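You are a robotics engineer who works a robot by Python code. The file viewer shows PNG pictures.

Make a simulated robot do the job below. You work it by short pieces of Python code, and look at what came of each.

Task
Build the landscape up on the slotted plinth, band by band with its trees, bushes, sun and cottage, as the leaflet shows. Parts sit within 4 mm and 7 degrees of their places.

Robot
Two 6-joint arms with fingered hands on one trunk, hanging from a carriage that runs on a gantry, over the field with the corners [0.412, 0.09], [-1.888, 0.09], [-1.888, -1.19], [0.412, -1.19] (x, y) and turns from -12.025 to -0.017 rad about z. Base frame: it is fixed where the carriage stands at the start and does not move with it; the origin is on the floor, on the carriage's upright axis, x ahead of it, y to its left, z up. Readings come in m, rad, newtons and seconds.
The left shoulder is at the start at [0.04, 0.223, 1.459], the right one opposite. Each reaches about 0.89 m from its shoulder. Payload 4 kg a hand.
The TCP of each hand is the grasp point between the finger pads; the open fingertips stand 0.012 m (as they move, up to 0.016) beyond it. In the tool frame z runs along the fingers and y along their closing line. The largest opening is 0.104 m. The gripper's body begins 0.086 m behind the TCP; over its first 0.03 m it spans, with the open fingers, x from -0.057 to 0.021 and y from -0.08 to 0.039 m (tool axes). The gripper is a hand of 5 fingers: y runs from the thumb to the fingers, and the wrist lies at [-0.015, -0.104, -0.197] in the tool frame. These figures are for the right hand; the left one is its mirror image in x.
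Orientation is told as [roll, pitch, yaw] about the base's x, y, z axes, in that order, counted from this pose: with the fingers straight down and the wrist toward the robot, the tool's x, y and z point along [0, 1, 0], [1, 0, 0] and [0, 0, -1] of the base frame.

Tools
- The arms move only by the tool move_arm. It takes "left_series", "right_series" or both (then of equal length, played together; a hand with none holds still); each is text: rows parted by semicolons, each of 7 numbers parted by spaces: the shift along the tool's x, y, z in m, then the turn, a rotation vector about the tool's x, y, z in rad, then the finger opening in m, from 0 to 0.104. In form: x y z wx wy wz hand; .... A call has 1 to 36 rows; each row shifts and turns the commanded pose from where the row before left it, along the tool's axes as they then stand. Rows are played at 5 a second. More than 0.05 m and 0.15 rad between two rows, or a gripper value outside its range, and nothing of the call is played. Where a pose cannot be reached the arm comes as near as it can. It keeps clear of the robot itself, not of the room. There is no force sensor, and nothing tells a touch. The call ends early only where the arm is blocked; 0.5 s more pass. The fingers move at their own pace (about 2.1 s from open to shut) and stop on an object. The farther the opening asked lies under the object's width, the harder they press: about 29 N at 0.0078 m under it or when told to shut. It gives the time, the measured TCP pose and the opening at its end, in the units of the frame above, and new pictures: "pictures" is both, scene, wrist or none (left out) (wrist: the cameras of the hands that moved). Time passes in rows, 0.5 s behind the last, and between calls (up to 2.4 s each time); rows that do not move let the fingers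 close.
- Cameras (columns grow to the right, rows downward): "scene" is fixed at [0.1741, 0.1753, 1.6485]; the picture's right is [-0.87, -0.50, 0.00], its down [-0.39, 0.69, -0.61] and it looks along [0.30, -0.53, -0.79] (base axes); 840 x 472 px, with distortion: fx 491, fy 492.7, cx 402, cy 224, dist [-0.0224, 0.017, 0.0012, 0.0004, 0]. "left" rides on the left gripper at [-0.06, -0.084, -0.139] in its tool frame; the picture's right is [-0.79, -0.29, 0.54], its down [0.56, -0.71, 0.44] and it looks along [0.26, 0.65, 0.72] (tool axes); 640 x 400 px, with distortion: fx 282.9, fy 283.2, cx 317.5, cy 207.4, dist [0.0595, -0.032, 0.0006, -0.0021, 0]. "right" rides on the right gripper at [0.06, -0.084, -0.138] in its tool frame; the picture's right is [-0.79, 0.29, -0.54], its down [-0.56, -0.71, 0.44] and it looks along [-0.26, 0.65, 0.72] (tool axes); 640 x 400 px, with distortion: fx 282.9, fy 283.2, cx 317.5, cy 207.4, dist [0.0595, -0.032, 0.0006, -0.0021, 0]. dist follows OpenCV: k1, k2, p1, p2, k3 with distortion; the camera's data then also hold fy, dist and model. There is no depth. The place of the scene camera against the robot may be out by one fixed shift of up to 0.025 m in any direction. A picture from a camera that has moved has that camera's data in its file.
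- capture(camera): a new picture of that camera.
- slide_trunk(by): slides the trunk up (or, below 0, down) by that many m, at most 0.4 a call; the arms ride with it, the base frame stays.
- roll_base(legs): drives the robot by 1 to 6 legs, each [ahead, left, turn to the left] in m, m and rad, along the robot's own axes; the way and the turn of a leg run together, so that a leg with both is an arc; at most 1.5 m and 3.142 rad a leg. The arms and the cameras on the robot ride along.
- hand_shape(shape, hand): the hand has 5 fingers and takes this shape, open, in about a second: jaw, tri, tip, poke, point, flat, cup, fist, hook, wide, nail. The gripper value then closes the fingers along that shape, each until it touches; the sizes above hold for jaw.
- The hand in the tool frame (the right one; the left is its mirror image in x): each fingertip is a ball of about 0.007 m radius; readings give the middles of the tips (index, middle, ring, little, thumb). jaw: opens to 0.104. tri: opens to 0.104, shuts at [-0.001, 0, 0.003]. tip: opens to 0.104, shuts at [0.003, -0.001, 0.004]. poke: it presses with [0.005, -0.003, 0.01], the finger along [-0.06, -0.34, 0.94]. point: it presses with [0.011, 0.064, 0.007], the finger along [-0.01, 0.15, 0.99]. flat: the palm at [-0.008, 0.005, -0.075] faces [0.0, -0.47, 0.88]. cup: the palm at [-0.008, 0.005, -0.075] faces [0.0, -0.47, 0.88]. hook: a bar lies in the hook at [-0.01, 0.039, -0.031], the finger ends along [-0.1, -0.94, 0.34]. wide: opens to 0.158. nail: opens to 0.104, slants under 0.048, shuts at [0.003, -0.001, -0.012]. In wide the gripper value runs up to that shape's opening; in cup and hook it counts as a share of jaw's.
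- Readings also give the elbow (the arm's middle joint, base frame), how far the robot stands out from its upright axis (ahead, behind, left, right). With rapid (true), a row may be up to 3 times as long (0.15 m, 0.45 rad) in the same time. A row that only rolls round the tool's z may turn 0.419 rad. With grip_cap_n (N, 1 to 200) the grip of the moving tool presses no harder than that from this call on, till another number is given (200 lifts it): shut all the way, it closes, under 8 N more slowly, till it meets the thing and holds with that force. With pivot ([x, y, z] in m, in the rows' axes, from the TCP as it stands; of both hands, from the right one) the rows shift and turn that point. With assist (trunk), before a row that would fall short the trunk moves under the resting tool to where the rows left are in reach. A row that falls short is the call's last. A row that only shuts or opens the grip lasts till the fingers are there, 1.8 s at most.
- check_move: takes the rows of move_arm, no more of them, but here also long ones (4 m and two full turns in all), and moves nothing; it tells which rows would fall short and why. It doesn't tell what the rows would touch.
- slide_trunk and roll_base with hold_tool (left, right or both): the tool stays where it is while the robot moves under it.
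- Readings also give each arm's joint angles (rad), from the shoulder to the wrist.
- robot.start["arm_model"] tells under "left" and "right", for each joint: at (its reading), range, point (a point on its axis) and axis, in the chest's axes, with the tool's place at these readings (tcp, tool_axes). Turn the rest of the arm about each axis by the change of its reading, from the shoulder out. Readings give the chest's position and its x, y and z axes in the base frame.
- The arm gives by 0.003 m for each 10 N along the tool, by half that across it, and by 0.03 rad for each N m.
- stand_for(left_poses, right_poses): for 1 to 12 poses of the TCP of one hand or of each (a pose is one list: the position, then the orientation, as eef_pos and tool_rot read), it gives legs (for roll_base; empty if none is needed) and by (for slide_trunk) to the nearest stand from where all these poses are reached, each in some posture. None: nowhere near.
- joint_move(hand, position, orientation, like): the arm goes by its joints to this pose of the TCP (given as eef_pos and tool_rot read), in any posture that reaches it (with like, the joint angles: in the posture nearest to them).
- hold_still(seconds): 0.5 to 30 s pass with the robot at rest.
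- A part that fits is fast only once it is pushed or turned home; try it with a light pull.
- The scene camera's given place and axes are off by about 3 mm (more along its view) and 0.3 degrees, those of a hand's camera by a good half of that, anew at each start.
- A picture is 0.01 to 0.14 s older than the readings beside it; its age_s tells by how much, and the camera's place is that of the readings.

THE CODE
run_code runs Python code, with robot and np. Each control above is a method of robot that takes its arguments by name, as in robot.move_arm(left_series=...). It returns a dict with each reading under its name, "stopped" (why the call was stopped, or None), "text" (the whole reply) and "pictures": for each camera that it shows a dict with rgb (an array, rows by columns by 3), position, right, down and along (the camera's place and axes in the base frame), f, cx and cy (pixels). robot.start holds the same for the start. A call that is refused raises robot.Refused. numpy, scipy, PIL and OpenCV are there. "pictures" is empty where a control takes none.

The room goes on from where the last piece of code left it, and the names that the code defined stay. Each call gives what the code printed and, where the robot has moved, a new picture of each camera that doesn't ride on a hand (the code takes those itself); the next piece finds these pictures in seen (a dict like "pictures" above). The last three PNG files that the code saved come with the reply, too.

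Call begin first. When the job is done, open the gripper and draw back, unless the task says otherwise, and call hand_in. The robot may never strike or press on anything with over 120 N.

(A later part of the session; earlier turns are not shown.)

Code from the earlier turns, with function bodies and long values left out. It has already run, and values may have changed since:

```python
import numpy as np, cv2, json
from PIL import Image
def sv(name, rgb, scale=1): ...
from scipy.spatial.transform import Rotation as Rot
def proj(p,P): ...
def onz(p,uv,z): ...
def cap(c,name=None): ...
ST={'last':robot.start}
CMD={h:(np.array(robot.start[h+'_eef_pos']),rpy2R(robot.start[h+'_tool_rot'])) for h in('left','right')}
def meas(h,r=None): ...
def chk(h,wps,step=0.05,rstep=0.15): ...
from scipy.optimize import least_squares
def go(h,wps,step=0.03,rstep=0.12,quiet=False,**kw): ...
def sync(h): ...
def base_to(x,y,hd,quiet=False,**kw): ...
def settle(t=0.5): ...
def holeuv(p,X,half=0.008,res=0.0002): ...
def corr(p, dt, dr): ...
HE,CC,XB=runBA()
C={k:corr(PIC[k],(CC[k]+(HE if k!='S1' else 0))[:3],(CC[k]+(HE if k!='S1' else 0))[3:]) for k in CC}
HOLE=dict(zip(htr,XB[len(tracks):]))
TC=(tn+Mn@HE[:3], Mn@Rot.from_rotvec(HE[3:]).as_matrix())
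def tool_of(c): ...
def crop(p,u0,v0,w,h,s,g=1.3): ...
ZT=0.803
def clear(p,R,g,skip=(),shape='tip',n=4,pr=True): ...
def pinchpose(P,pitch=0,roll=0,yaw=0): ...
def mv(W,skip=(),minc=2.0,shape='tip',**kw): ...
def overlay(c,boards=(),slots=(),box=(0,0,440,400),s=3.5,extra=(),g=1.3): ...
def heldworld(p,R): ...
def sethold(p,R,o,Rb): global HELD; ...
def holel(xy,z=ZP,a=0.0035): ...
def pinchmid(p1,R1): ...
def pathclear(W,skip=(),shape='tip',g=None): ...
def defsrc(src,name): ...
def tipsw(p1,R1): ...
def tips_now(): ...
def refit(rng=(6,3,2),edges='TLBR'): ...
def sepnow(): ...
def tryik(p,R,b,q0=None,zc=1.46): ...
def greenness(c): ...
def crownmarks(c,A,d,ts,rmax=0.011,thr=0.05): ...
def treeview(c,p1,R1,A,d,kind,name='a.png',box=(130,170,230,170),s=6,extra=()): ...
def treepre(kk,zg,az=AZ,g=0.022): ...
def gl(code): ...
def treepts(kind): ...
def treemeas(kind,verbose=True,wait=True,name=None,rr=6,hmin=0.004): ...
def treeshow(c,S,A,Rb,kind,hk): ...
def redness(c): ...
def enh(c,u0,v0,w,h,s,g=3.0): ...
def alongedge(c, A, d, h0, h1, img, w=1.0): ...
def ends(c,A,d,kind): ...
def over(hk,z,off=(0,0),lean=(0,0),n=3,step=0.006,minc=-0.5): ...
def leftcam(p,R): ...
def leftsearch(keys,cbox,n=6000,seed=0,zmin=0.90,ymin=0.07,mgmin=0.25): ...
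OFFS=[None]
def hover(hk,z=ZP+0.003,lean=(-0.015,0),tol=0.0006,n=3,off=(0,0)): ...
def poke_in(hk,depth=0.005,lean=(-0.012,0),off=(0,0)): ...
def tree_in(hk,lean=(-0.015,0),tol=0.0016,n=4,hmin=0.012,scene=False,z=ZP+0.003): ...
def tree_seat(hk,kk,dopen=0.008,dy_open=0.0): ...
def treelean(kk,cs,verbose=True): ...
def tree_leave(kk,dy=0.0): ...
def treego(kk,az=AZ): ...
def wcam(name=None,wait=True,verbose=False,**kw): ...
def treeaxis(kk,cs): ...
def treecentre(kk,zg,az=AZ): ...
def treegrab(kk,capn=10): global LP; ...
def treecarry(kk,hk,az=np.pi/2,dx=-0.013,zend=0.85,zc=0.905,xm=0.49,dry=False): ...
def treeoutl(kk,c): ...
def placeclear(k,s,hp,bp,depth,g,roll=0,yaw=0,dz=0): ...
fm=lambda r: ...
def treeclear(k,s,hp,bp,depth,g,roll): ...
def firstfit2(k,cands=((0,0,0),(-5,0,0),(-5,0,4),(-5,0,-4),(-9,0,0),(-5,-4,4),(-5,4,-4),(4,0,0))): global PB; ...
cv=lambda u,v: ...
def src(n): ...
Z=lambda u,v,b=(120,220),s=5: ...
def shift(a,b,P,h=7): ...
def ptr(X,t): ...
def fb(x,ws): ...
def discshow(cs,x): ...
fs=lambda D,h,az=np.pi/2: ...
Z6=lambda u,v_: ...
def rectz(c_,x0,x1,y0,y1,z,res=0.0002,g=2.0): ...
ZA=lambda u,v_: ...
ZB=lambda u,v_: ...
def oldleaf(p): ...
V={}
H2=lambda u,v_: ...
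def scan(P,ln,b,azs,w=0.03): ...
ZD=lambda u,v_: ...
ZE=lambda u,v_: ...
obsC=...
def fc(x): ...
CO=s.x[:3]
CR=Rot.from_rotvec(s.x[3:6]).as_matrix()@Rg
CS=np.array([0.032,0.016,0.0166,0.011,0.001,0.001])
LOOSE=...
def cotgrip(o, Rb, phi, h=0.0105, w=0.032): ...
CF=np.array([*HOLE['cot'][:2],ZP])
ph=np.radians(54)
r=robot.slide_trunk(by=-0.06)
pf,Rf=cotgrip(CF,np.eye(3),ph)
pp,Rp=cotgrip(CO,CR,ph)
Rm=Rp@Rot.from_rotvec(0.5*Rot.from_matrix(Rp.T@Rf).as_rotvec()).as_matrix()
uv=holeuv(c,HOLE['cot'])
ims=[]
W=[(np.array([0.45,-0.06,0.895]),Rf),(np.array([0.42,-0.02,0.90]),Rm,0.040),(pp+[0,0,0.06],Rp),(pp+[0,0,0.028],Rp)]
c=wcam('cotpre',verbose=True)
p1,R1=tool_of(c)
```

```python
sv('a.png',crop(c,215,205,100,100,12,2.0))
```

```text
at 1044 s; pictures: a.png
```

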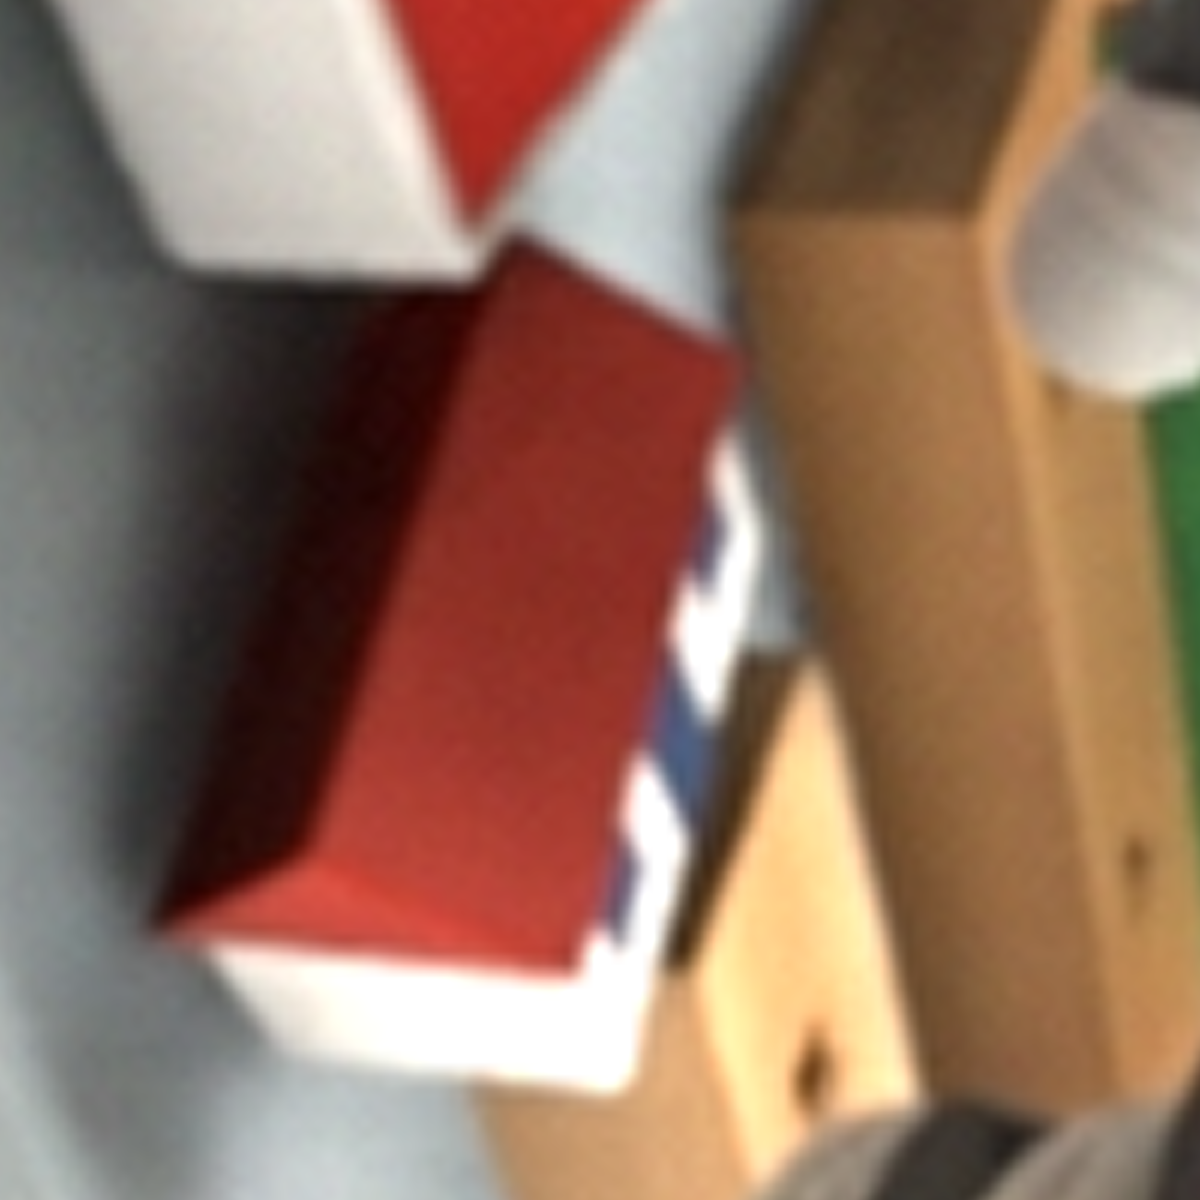

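```python
c=C['cotpre']
print(c['position'],tool_of(c)[0],pp+[0,0,0.028])
im=overlay(c,box=(200,185,110,130),s=8,extra=cotlines(CO,CR))
Image.fromarray(im).save('a.png')
Image.fromarray(crop(c,200,185,110,130,8)).save('b.png')
Image.fromarray(crop(c,0,0,640,400,2)).save('c.png')
print([n for n in C.keys() if 'cot' in n])
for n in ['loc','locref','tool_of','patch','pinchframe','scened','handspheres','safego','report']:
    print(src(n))
```

```text
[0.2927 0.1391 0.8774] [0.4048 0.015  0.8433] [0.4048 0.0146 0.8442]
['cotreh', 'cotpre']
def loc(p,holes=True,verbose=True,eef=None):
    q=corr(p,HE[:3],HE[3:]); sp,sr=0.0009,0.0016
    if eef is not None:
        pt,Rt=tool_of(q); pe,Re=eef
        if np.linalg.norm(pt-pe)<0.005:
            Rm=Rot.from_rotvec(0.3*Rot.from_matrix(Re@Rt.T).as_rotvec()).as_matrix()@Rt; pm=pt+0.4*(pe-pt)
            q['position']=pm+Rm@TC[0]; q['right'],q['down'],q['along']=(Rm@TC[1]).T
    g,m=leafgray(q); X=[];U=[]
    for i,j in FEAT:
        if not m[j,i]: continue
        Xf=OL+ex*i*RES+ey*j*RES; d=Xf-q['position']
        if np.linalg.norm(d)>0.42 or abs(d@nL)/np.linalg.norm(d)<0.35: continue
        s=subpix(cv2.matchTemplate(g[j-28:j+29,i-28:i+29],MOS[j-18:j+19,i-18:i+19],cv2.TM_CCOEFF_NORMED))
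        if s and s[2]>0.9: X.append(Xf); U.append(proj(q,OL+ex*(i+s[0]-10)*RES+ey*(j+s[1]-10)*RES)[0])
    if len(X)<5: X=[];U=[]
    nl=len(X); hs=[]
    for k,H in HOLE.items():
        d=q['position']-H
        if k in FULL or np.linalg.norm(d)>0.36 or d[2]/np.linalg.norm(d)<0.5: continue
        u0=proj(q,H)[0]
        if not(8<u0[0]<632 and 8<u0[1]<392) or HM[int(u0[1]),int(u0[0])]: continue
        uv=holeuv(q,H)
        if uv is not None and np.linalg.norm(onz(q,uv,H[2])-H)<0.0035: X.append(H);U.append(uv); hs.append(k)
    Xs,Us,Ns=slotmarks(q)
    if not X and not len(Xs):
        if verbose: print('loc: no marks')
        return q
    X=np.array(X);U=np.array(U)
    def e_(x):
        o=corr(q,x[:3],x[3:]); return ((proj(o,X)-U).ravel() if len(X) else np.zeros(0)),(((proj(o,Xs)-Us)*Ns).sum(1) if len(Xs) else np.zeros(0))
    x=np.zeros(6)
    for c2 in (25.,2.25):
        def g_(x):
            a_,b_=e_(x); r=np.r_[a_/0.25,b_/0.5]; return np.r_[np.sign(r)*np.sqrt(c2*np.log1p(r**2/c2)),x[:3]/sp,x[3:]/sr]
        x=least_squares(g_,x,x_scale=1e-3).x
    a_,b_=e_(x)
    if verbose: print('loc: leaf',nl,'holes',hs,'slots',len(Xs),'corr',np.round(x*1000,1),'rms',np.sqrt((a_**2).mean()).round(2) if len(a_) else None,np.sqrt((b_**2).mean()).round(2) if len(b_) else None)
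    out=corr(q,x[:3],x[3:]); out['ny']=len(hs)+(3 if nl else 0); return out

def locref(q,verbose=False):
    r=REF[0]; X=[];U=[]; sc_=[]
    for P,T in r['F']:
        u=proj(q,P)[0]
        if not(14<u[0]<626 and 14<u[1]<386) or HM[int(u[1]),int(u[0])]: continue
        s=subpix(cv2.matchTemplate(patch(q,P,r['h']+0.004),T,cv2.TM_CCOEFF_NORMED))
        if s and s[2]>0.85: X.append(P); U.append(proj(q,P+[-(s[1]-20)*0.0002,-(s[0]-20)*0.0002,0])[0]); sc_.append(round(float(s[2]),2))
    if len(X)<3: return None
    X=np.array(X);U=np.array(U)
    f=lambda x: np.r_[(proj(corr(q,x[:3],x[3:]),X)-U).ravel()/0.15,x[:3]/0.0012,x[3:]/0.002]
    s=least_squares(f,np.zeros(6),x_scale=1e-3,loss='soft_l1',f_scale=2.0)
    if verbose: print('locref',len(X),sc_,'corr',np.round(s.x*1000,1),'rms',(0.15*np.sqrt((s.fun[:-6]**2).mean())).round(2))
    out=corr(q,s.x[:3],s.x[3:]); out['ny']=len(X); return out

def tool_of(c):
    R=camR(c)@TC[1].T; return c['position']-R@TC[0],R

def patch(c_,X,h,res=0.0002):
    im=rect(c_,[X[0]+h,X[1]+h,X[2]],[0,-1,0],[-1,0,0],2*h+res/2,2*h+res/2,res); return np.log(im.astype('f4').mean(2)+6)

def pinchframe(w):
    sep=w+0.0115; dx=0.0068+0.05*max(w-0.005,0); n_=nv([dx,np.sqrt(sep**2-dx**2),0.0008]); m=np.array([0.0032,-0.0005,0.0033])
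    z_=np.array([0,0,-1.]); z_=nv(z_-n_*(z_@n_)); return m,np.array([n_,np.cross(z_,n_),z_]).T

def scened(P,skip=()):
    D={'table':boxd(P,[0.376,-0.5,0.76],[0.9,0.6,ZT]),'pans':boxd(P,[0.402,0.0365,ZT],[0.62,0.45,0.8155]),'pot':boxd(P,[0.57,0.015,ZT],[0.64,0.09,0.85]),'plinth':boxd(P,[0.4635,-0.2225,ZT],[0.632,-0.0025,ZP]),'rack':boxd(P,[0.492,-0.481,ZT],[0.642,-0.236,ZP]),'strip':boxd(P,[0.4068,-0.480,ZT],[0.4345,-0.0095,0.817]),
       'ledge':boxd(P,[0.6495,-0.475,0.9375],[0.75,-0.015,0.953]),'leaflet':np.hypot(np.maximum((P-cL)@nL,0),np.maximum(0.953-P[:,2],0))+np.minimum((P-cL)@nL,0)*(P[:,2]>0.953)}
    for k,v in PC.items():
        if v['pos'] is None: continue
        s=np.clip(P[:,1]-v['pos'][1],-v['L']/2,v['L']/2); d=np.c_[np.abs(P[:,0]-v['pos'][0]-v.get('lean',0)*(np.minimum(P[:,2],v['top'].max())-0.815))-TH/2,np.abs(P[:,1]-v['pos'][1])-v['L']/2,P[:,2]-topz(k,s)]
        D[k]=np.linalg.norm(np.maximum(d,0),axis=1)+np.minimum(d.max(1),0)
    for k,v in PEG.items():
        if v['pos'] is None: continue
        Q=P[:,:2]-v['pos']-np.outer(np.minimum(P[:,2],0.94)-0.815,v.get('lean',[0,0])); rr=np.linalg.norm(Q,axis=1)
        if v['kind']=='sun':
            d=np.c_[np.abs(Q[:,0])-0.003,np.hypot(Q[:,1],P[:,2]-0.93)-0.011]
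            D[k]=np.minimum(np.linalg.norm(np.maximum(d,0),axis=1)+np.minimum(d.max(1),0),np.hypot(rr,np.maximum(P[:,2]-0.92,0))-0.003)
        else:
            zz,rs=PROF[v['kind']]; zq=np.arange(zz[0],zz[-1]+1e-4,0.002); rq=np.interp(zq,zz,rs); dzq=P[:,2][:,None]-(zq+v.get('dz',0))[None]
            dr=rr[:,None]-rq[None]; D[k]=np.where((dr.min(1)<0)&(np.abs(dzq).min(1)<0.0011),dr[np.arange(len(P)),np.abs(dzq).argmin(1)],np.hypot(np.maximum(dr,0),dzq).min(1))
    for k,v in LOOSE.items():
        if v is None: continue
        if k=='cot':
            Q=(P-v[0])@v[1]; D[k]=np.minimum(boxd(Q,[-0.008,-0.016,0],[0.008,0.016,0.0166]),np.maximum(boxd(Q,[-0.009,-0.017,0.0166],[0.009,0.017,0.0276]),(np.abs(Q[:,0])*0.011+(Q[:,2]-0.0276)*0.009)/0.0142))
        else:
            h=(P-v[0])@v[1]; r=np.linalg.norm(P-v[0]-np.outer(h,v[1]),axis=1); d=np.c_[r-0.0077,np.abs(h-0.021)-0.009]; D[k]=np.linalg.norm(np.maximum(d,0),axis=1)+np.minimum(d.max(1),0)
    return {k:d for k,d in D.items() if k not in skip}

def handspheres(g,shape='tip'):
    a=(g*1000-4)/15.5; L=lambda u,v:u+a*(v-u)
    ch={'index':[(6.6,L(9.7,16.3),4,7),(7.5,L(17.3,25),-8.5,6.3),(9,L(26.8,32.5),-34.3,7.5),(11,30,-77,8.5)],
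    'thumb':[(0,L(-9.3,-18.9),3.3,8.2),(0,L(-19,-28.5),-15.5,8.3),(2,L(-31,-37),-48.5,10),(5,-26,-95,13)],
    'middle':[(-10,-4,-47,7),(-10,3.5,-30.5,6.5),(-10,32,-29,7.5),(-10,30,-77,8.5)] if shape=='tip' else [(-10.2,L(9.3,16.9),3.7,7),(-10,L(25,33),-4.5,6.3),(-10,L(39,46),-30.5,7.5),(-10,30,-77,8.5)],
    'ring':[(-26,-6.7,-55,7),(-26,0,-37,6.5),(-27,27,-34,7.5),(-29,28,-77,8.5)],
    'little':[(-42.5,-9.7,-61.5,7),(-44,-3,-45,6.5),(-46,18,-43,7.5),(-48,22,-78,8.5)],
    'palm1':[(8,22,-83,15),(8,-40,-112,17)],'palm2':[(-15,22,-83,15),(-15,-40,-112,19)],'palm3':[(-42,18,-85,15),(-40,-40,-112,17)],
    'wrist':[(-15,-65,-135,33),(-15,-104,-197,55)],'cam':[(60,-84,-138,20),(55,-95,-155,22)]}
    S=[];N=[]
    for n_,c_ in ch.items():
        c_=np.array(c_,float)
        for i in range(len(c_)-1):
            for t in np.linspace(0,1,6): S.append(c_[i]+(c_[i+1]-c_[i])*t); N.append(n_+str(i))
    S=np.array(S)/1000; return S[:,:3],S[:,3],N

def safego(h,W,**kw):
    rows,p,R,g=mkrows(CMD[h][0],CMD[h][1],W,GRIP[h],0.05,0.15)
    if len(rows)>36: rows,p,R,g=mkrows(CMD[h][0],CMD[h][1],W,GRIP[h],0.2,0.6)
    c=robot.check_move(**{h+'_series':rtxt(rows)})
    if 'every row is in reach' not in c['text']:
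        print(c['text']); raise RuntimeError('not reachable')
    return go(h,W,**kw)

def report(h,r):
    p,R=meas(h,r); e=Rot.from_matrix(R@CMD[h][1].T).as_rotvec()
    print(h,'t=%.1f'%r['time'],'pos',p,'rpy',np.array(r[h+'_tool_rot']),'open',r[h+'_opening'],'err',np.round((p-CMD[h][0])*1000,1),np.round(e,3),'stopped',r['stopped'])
at 1044 s; pictures: a.png, b.png, c.png
```

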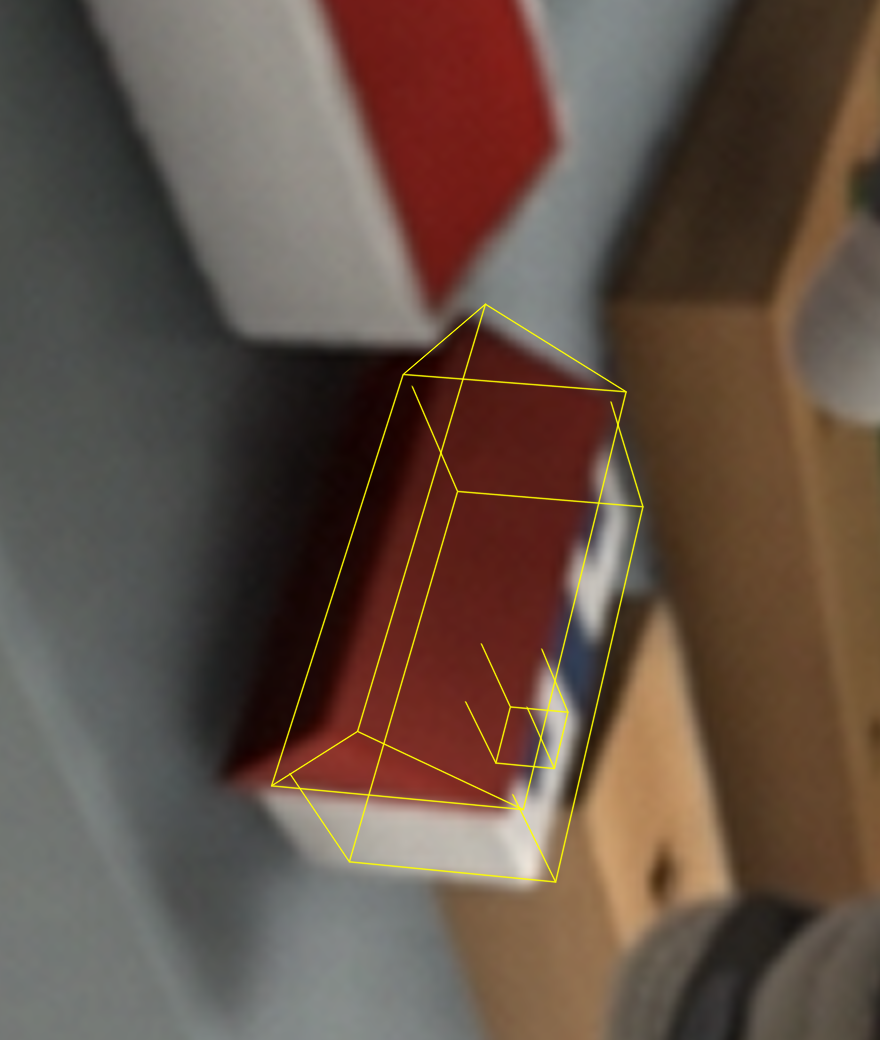

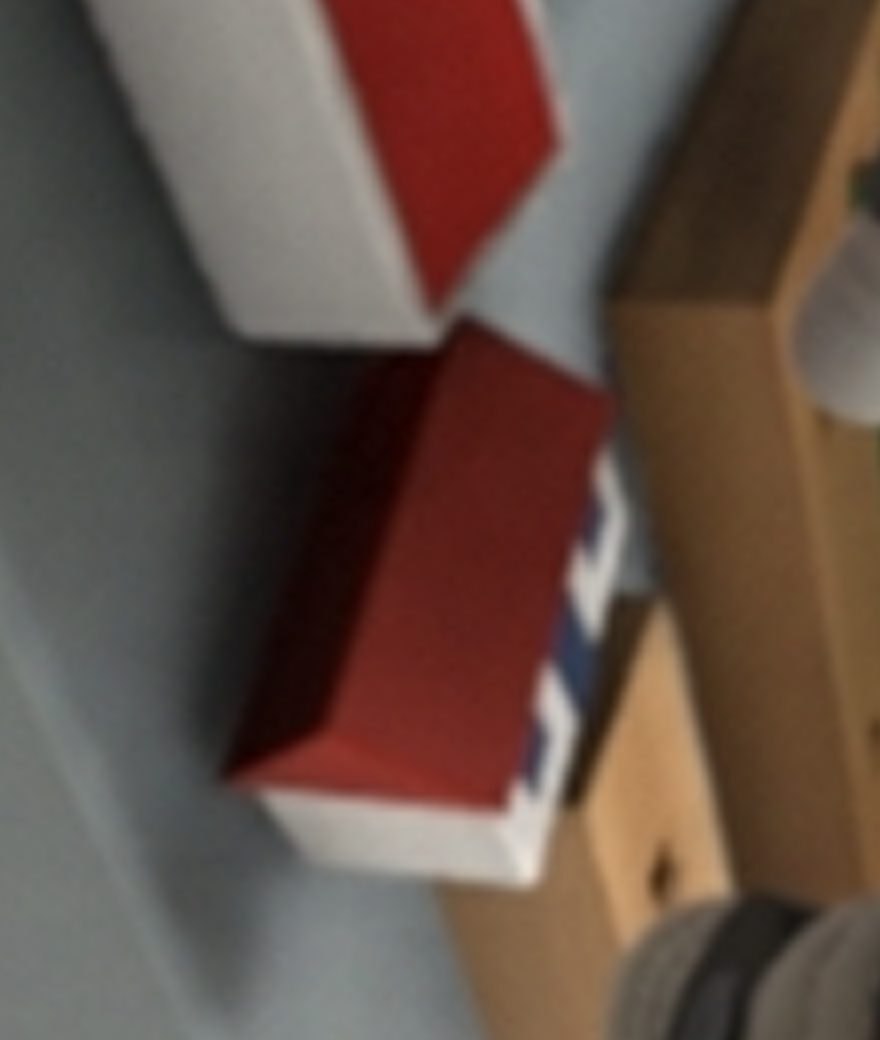

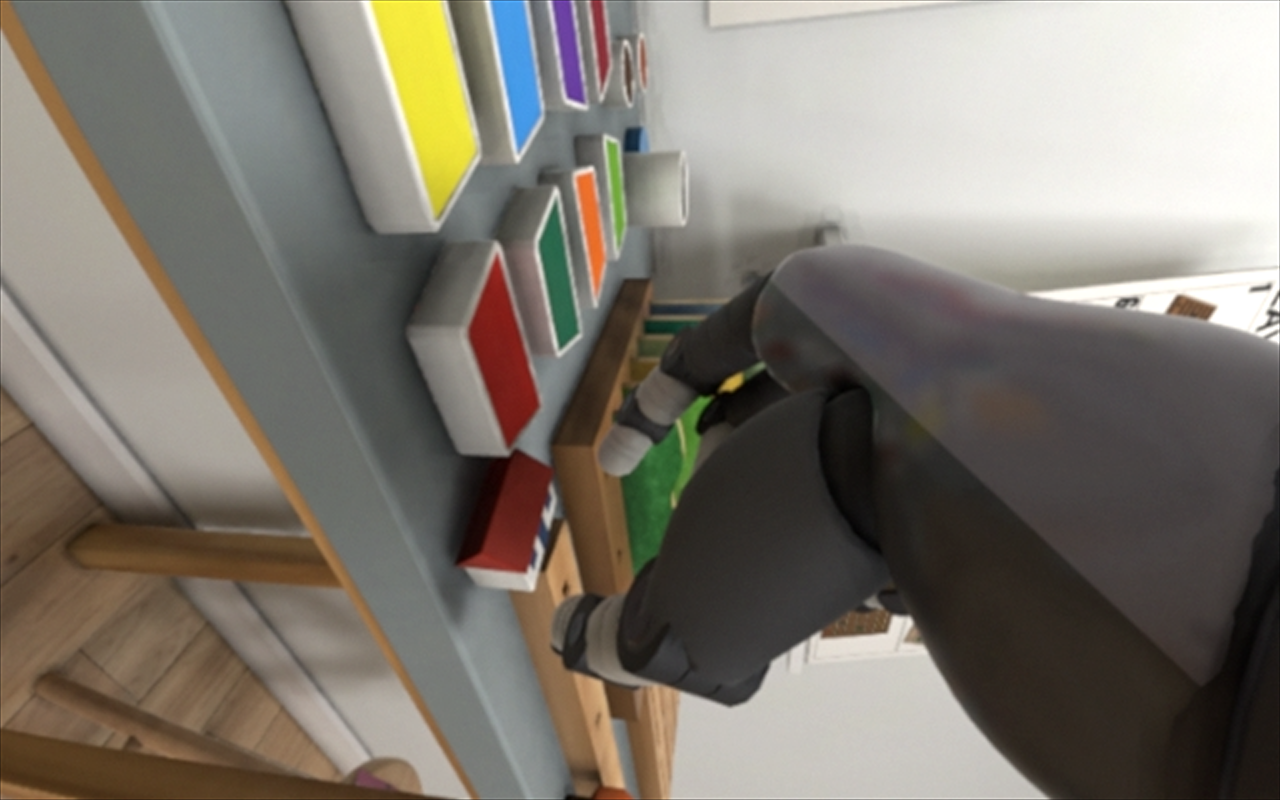

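```python
g_=globals()
names=[n for n in g_ if not n.startswith('_')]
Zc=lambda x,y:np.array([200+(x+0.5)/8-0.5,185+(y+0.5)/8-0.5])
obsN=[(c,n,Zc(*uv)) for n,uv in {'ridge+':(465,315),'eave+':(615,398),'ridge-':(330,728),'eave-':(505,812),'beave-':(220,778),'bot-':(537,885),'bbot-':(303,862),'bot+':(630,515),'btop-':(258,793)}.items()]
def fc2(x,pr=False):
    o=x[:3]; Rb=Rot.from_rotvec(x[3:6]).as_matrix()@CR; s=x[6:12]; P=cotpts(s); r=[]
    for cc,n,uv in obsC:
        r+=list((proj(cc,o+Rb@P[n])[0]-uv)/0.7)
    cn=corr(c,x[12:15],x[15:18])
    for cc,n,uv in obsN:
        e=(proj(cn,o+Rb@P[n])[0]-uv)
        if pr: print(n,np.round(e,2))
        r+=list(e/(0.6 if n!='btop-' else 3))
    r+=list(x[12:15]/0.0015)+list(x[15:18]/0.004)
    for n in ('beave+','beave-','bbot+','bbot-'): r.append(((o+Rb@P[n])[2]-ZT)/0.0007)
    return np.array(r)
s_=least_squares(fc2,np.r_[CO,0,0,0,CS,np.zeros(6)],x_scale=1e-3,loss='soft_l1')
x=s_.x; print(np.round(x*1000,1)); print(np.round(fc2(x,True),1))
CO2=x[:3]; CR2=Rot.from_rotvec(x[3:6]).as_matrix()@CR; CS2=x[6:12].copy(); cn=corr(c,x[12:15],x[15:18])
CS_old=CS.copy(); CS=CS2
ims=[overlay(cn,box=(200,205,80,100),s=7,extra=cotlines(CO2,CR2)),overlay(V['sD'],box=(75,245,100,100),s=7,extra=cotlines(CO2,CR2)),overlay(V['sE'],box=(135,205,100,100),s=7,extra=cotlines(CO2,CR2))]
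Image.fromarray(np.hstack(ims)).save('a.png')
print(CR2)
```

```text
[407.8   4.4 811.2  10.1 -10.5  -2.5  31.8  17.7  16.6  10.8   0.9   1.1   2.    0.    0.1   1.2   2.   -1.6]
ridge+ [-0.29 -0.59]
eave+ [0.01 0.18]
ridge- [-0.41  0.36]
eave- [ 0.1  -0.04]
beave- [0.81 0.34]
bot- [-0.17  0.15]
bbot- [ 0.51 -0.24]
bot+ [-0.05 -0.26]
btop- [-1.49 -2.77]
[ 0.1  0.3 -0.3  0.   0.3  0.3  0.4  1.5 -0.3  0.6  0.  -0.1  1.  -0.4  0.4 -1.6  1.2  0.5  0.3 -0.9  0.5 -0.6  0.4  0.2 -0.2 -0.3 -0.4 -0.4 -0.7
  0.4 -0.5  0.7 -0.5 -1.   0.   0.3 -0.7  0.6  0.2 -0.1  1.3  0.6 -0.3  0.3  0.9 -0.4 -0.1 -0.4 -0.5 -0.9  1.4  0.   0.   0.3  0.5 -0.4 -0.3 -0.4
 -0.8 -1. ]
[[-0.0216 -0.9608 -0.2759]
 [ 0.0877 -0.2767  0.9568]
 [-0.9959 -0.0036  0.0902]]
at 1044 s; pictures: a.png
```

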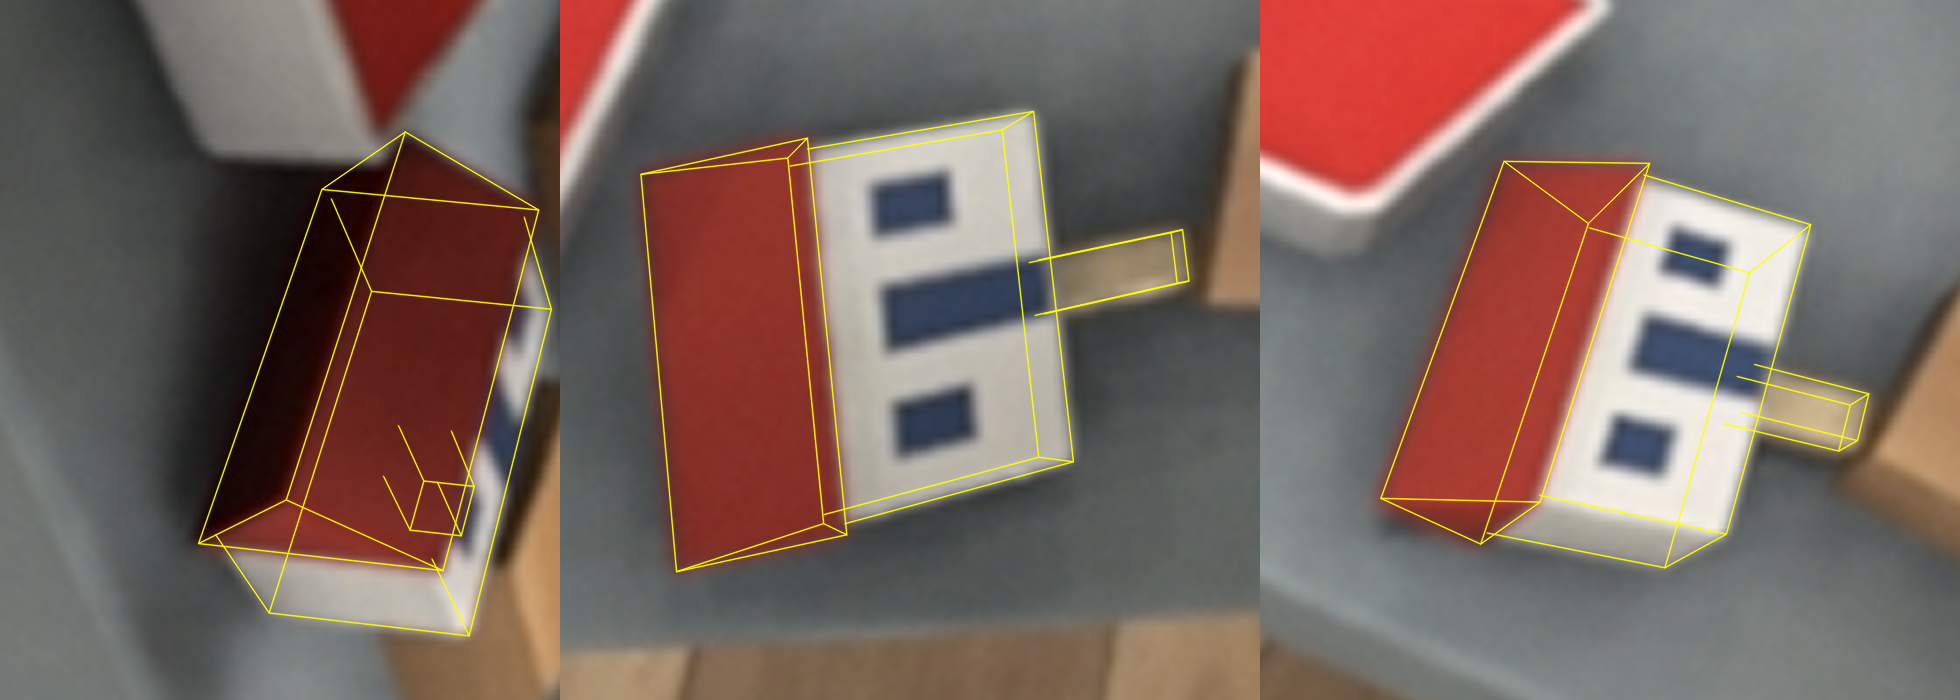

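```python
CS=np.array([0.0318,0.0178,0.0166,0.0108,0.001,0.0011]); CO=CO2.copy(); CR=CR2.copy(); LOOSE['cot']=(CO,CR)
t_=src('scened').replace("boxd(Q,[-0.008,-0.016,0],[0.008,0.016,0.0166])","boxd(Q,[-0.009,-0.016,0],[0.009,0.016,0.0166])").replace("boxd(Q,[-0.009,-0.017,0.0166],[0.009,0.017,0.0276]),(np.abs(Q[:,0])*0.011+(Q[:,2]-0.0276)*0.009)/0.0142","boxd(Q,[-0.010,-0.017,0.0166],[0.010,0.017,0.0276]),(np.abs(Q[:,0])*0.011+(Q[:,2]-0.0276)*0.010)/0.01487")
defsrc(t_,'scened')
defsrc('''def cotfit(c_,o,Rb,obs=None,so=0.002,sr=0.03,verbose=True,extra=None):
    # refine the cottage pose in one view from hand-picked corners
    P=cotpts(CS); piv=np.array([0,0,0.012])
    def pose(x):
        R_=Rot.from_rotvec(x[3:]).as_matrix()@Rb; return o+Rb@piv+x[:3]-R_@piv,R_
    def f(x):
        o_,R_=pose(x); r=[(proj(c_,o_+R_@P[n])[0]-uv)/0.4 for n,uv in obs.items()]
        return np.r_[np.concatenate(r),x[:3]/so,x[3:]/sr,extra(o_,R_) if extra else []]
    s=least_squares(f,np.zeros(6),x_scale=1e-3,loss='soft_l1',f_scale=2)
    if verbose: print('cotfit shift',np.round(s.x[:3]*1000,1),'rot deg',np.round(np.degrees(s.x[3:]),1),'res px',np.round(s.fun[:2*len(obs)]*0.4,1))
    return pose(s.x)''','cotfit')
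pp,Rp=cotgrip(CO,CR,ph); print(pp)
CMD['right']=tool_of(cn)
for dz in (0.014,0.005,0): clear(pp+[0,0,dz],Rp,0.040)
clear(pp,Rp,0.032,skip=('cot',))
print(tipsw(pp,Rp))
mv([(pp+[0,0,0.013],Rp,None,4)],minc=0.5,step=0.008)
settle(0.5); pe,Re=meas('right'); c1=corr(cap('right'),HE[:3],HE[3:]); C['cot1']=c1
print(tool_of(c1)[0],pe,CMD['right'][0])
# camera as commanded
def camat(raw,p,R):
    q=dict(raw); q['position']=p+R@TC[0]; q['right'],q['down'],q['along']=(R@TC[1]).T; return q
c1=camat(c1,*CMD['right'])
Image.fromarray(overlay(c1,box=(240,205,110,120),s=9,extra=cotlines(CO,CR))).save('a.png')
```

```text
[0.4046 0.0147 0.8168]
[(4.4, 'cot', 'index0'), (12.4, 'pans', 'index0'), (12.5, 'table', 'thumb0'), (24.7, 'strip', 'index0')]
[(2.7, 'cot', 'index0'), (3.5, 'table', 'thumb0'), (5.8, 'pans', 'index0'), (23.0, 'strip', 'index0')]
[(-1.4, 'table', 'thumb0'), (2.0, 'pans', 'index0'), (2.7, 'cot', 'index0'), (23.0, 'strip', 'index0')]
[(-0.8, 'table', 'thumb0'), (1.9, 'pans', 'index0'), (22.4, 'strip', 'index0'), (36.2, 'plinth', 'index0')]
[[0.4306 0.0218 0.8125]
 [0.3776 0.0082 0.8107]]
path clearance (4.0, 'cot', 'index0')
right t=1044.7 pos [0.4037 0.0141 0.8265] rpy [-0.841 -0.153  0.161] open 0.0386 err [-0.9 -0.6 -3.3] [-0.     0.004 -0.   ] stopped None
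[0.4048 0.0143 0.8264] [0.4037 0.014  0.8267] [0.4046 0.0147 0.8298]
at 1045 s; pictures: scene, a.png
```

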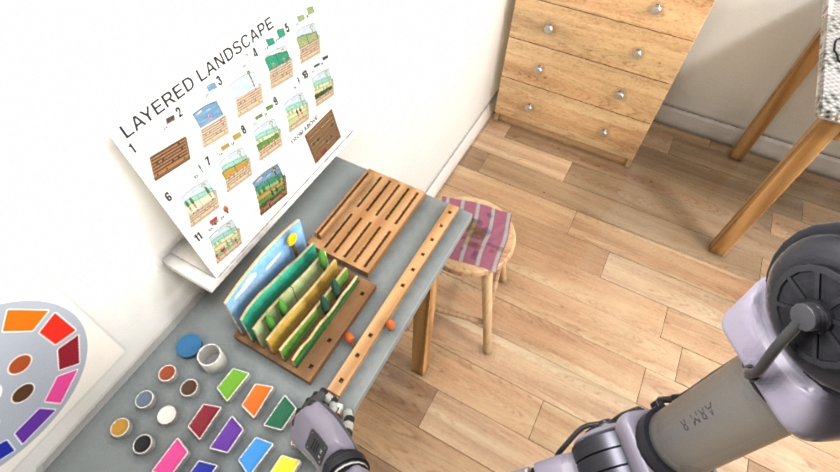

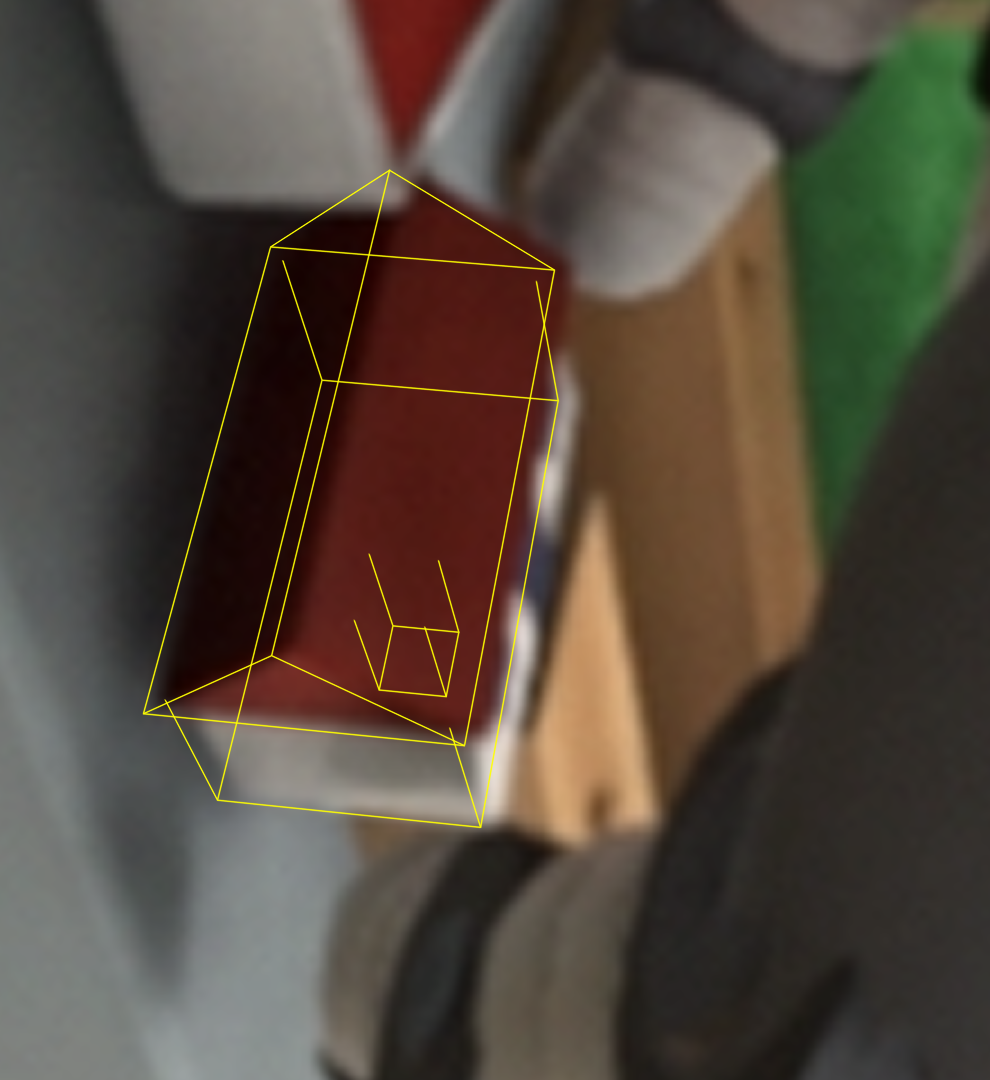

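```python
def ZZ(u0,v0,s): return lambda x,y:np.array([u0+(x+0.5)/s-0.5,v0+(y+0.5)/s-0.5])
defsrc('''def camfromcot(c_,obs,o,Rb,sp=0.0015,sr=0.002):
    P=cotpts(CS)
    f=lambda x: np.r_[np.concatenate([(proj(corr(c_,x[:3],x[3:]),o+Rb@P[n])[0]-uv)/0.4 for n,uv in obs.items()]),x[:3]/sp,x[3:]/sr]
    s=least_squares(f,np.zeros(6),x_scale=1e-3,loss='soft_l1',f_scale=2); print('corr',np.round(s.x*1000,1),'res',np.round(s.fun[:-6]*0.4,1))
    return corr(c_,s.x[:3],s.x[3:])''','camfromcot')
Z_=ZZ(240,205,9)
ob1={n:Z_(*uv) for n,uv in {'ridge+':(425,176),'eave+':(574,265),'ridge-':(285,655),'eave-':(482,735),'beave-':(160,708),'bot-':(502,822),'bbot-':(238,800),'bot+':(581,395)}.items()}
c1b=camfromcot(c1,ob1,CO,CR); p1,R1=tool_of(c1b); print(p1,pe,Rot.from_matrix(R1@Rp.T).as_rotvec())
print(tipsw(p1,R1), (tipsw(p1,R1)-CO)@CR)
Image.fromarray(overlay(c1b,box=(240,205,110,120),s=9,extra=cotlines(CO,CR))).save('a.png')
```

```text
corr [-1.1  0.2  0.  -0.1 -1.6 -0.4] res [-1.8 -1.  -0.1  0.2  0.9 -0.4  0.4  0.8  0.5  0.2 -0.2  0.2 -0.1 -0.4 -0.6  0.3]
[0.4043 0.0147 0.8285] [0.4037 0.014  0.8267] [ 0.0006  0.0016 -0.0001]
[[0.4303 0.0218 0.8242]
 [0.3773 0.0082 0.8224]] [[-0.0119 -0.0265  0.0116]
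 [-0.0102  0.0282  0.0131]]
at 1045 s; pictures: a.png
```

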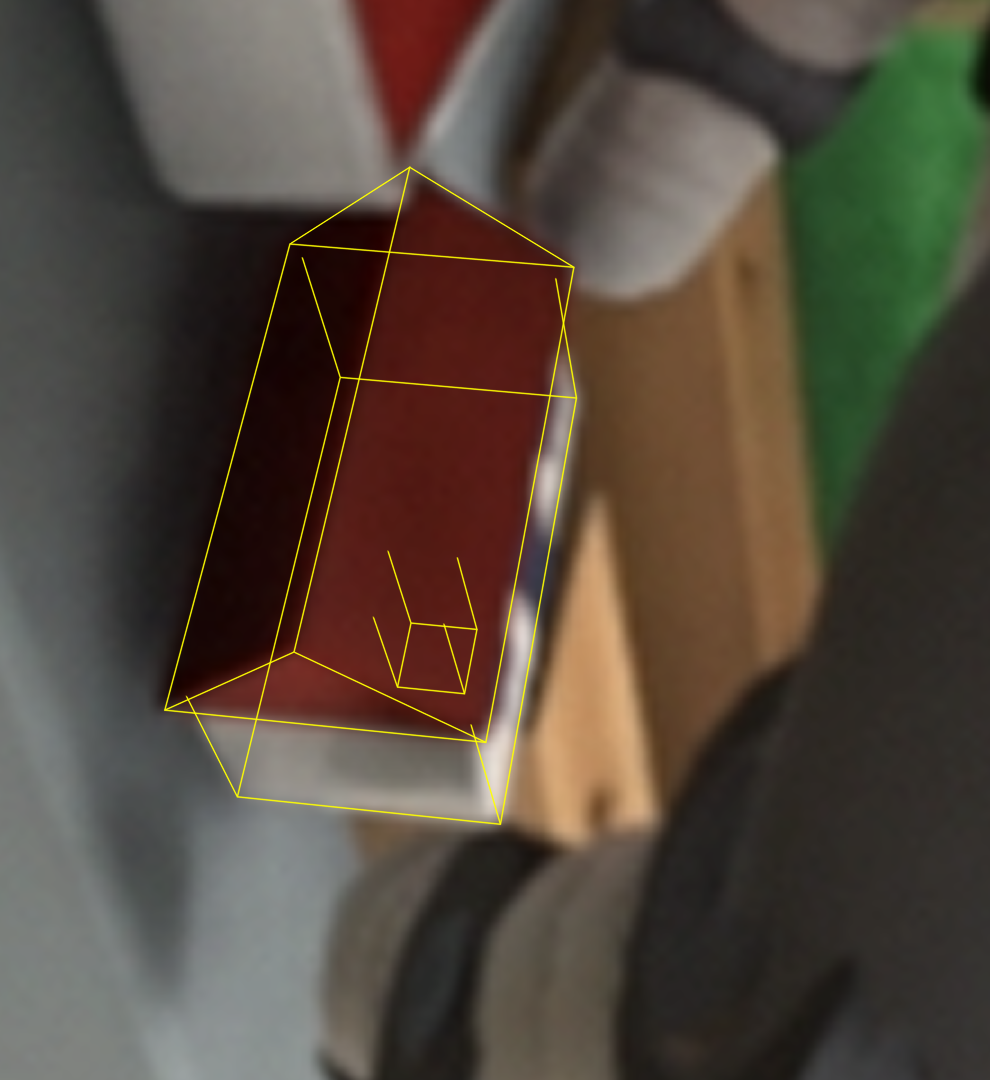

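```python
mid=(pinchmid(p1,R1)-CO)@CR; print(mid)
tgt=p1+CR@(np.array([-0.0025,0.0005,0.0108])-mid); print(tgt)
CMD['right']=(p1,R1)
clear(tgt,R1,0.040)
go('right',[(tgt,R1,None,4)],step=0.004)
settle(0.5); pe2,Re2=meas('right'); c2=corr(cap('right'),HE[:3],HE[3:]); C['cot2']=c2
print(tool_of(c2)[0],pe2,pe2-pe,tgt-p1)
c2=camat(c2,p1+(pe2-pe),Re2@Re.T@R1)
Image.fromarray(overlay(c2,box=(260,205,110,120),s=9,extra=cotlines(CO,CR))).save('a.png')
```

```text
[-0.0111  0.0009  0.0123]
[0.4049 0.0141 0.8198]
[(1.6, 'table', 'thumb0'), (2.8, 'cot', 'index0'), (4.7, 'pans', 'index0'), (22.3, 'strip', 'index0')]
right t=1046.5 pos [0.4056 0.0132 0.8171] rpy [-0.842 -0.152  0.16 ] open 0.0386 err [ 0.7 -0.8 -2.7] [-0.002  0.003 -0.001] stopped None
[0.4055 0.013  0.8162] [0.4056 0.0132 0.8172] [ 0.0019 -0.0008 -0.0095] [ 0.0006 -0.0006 -0.0087]
at 1047 s; pictures: scene, a.png
```

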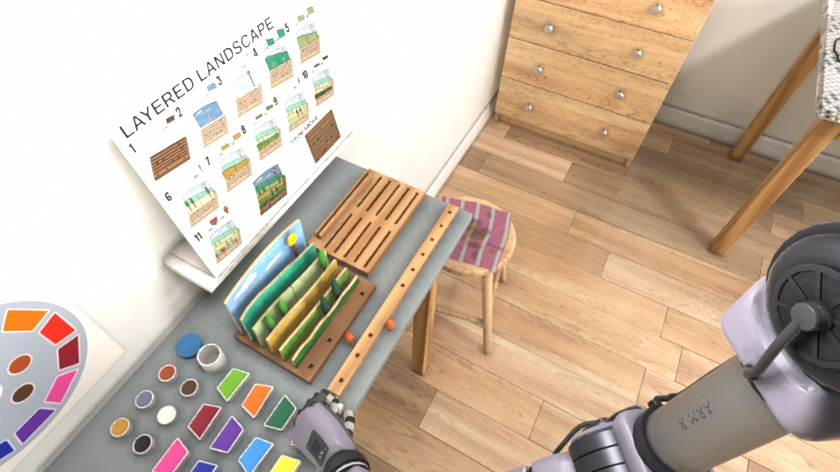

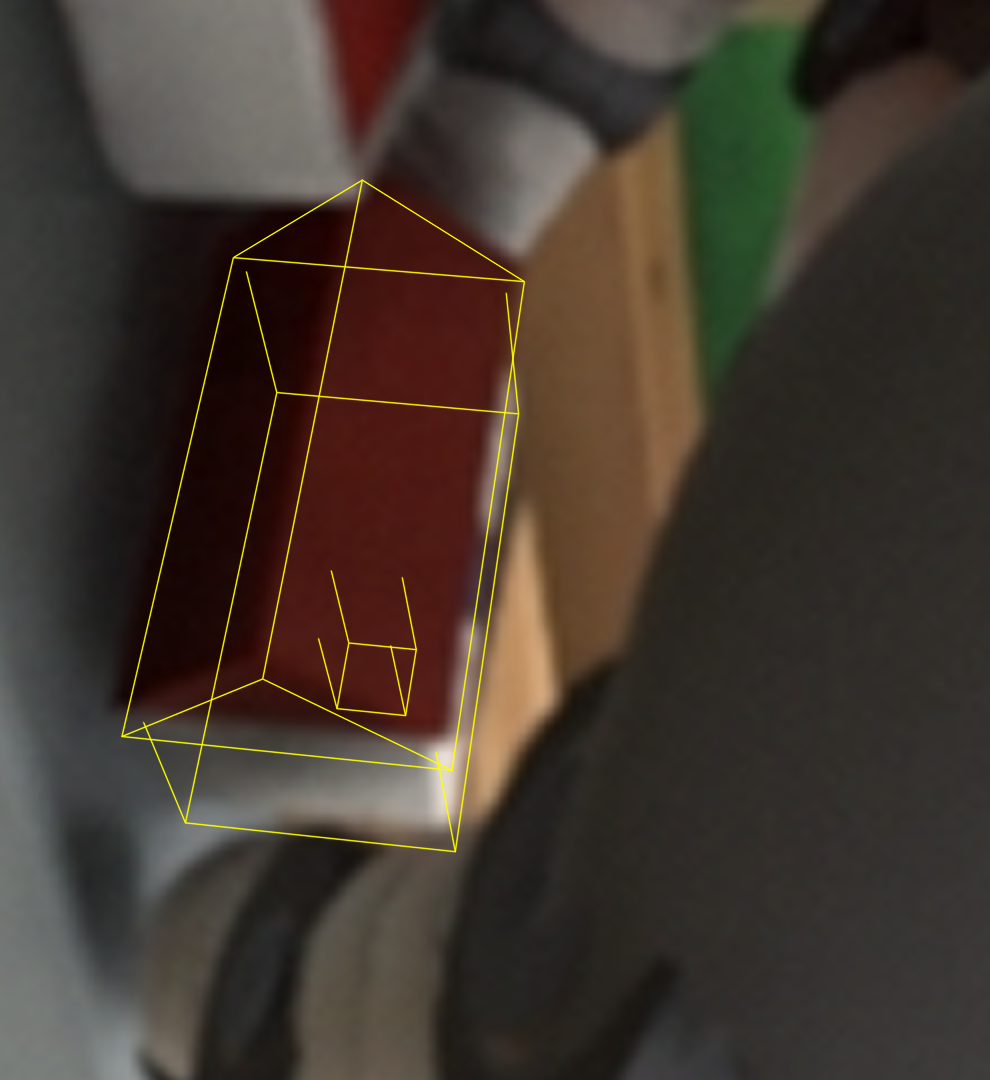

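```python
Z_=ZZ(260,205,9)
ob2={n:Z_(*uv) for n,uv in {'ridge+':(375,168),'eave+':(523,258),'ridge-':(255,655),'eave-':(445,735),'beave-':(112,705),'bot-':(455,828),'bbot-':(180,805)}.items()}
c2b=camfromcot(c2,ob2,CO,CR); p2,R2=tool_of(c2b); print(p2,(tipsw(p2,R2)-CO)@CR)
CMD['right']=(p2,R2)
go('right',[(p2,R2,0.030,2),(p2,R2,0.018,8)],grip_cap_n=16)
settle(1.0); print(sepnow(),tips_now()[[0,4]],ST['last']['right_opening'])
pe3,Re3=meas('right'); c3=corr(cap('right'),HE[:3],HE[3:]); c3=camat(c3,p2,R2); C['cot3']=c3
print(pe3-pe2,(tipsw(p2,R2)-CO)@CR)
Image.fromarray(overlay(c3,box=(260,205,110,120),s=9,extra=cotlines(CO,CR))).save('a.png')
```

```text
corr [ 0.3  1.4 -0.3  0.  -0.6 -0.9] res [-1.8 -1.1 -0.3  0.3  0.4 -0.3  0.2  1.1  0.7  0.7 -0.4  0.   0.2 -0.6]
[0.4052 0.0129 0.8193] [[-0.0029 -0.0268  0.0089]
 [-0.0013  0.0278  0.0103]]
right t=1049.8 pos [0.4055 0.0132 0.8172] rpy [-0.839 -0.152  0.16 ] open 0.0284 err [ 0.3  0.3 -2.1] [-0.001  0.001 -0.   ] stopped None
0.04261560746956448 [[ 0.0067  0.0217  0.0034]
 [-0.0005 -0.0203  0.0029]] 0.0284
[-0.0001 -0.      0.    ] [[-0.0034 -0.0225  0.0087]
 [-0.0027  0.0201  0.009 ]]
at 1051 s; pictures: scene, a.png
```

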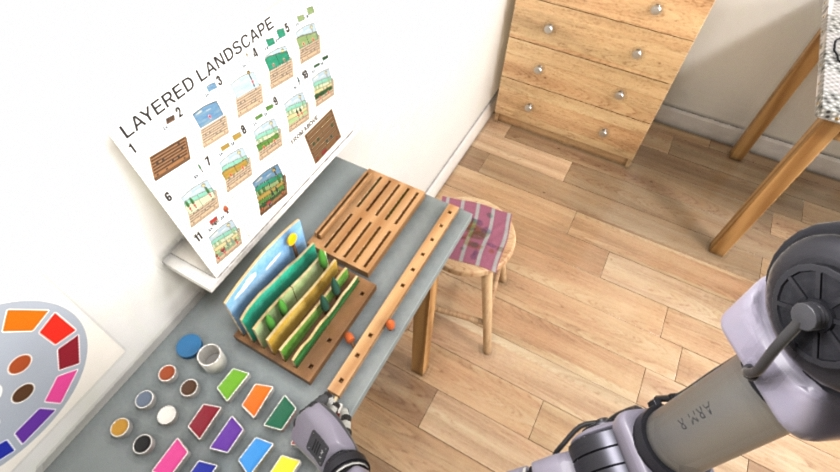

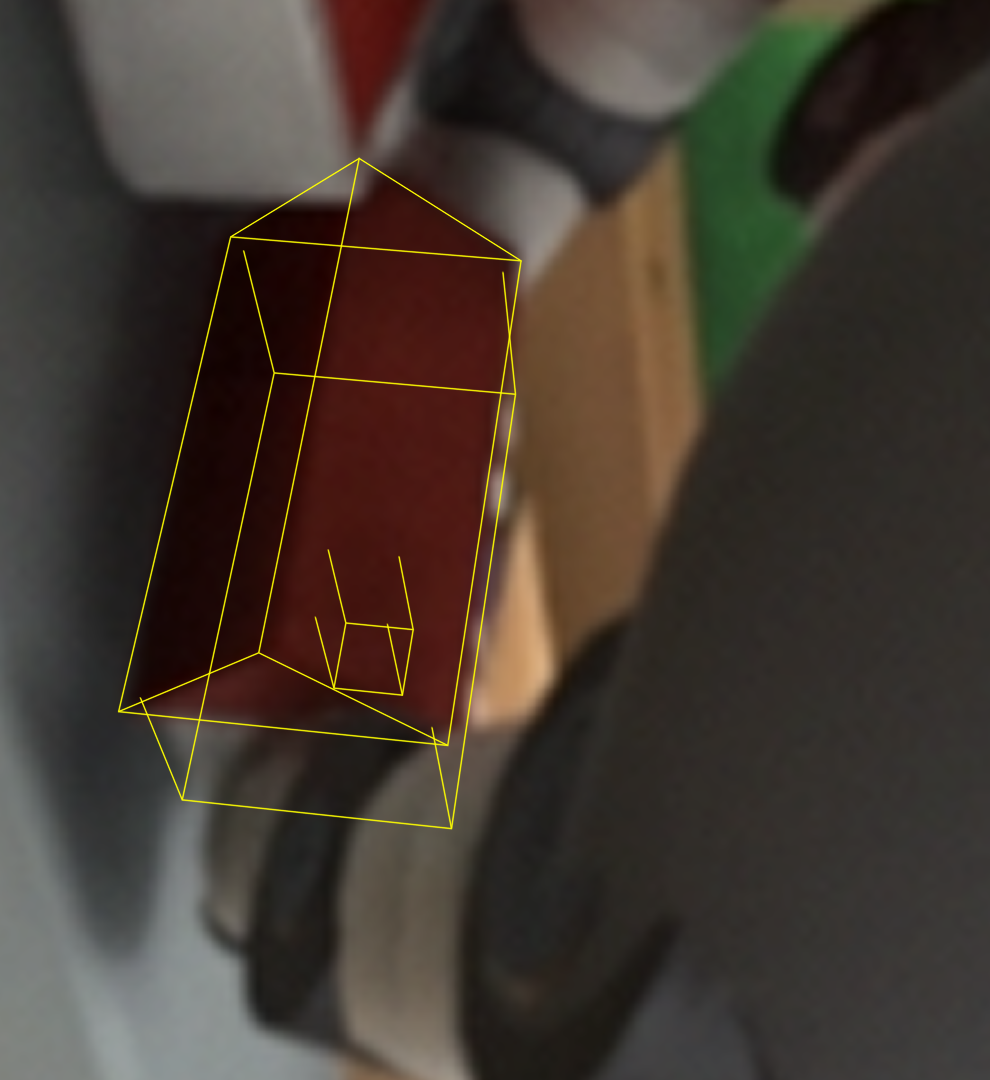

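```python
sethold(p2,R2,CO+[0,0,0.001],CR); LOOSE['cot']=None
go('right',[(p2+[0,0.001,0.012],R2,None,4)],step=0.003,quiet=True)
go('right',[(p2+[0,0.001,0.055],R2,None,4)],step=0.012)
settle(0.5); print(sepnow())
c4=camat(corr(cap('right'),HE[:3],HE[3:]),*CMD['right']); C['cot4']=c4
Image.fromarray(overlay(c4,box=(260,205,110,120),s=9,extra=cotlines(*heldworld(*CMD['right'])))).save('a.png')
Image.fromarray(crop(c4,260,205,110,120,9,g=2.0)).save('b.png')
```

```text
right t=1054.1 pos [0.4066 0.0156 0.8733] rpy [-0.84  -0.153  0.16 ] open 0.0284 err [ 1.4  1.7 -1. ] [-0.001  0.    -0.001] stopped None
0.04261560746956448
at 1055 s; pictures: scene, a.png, b.png
```

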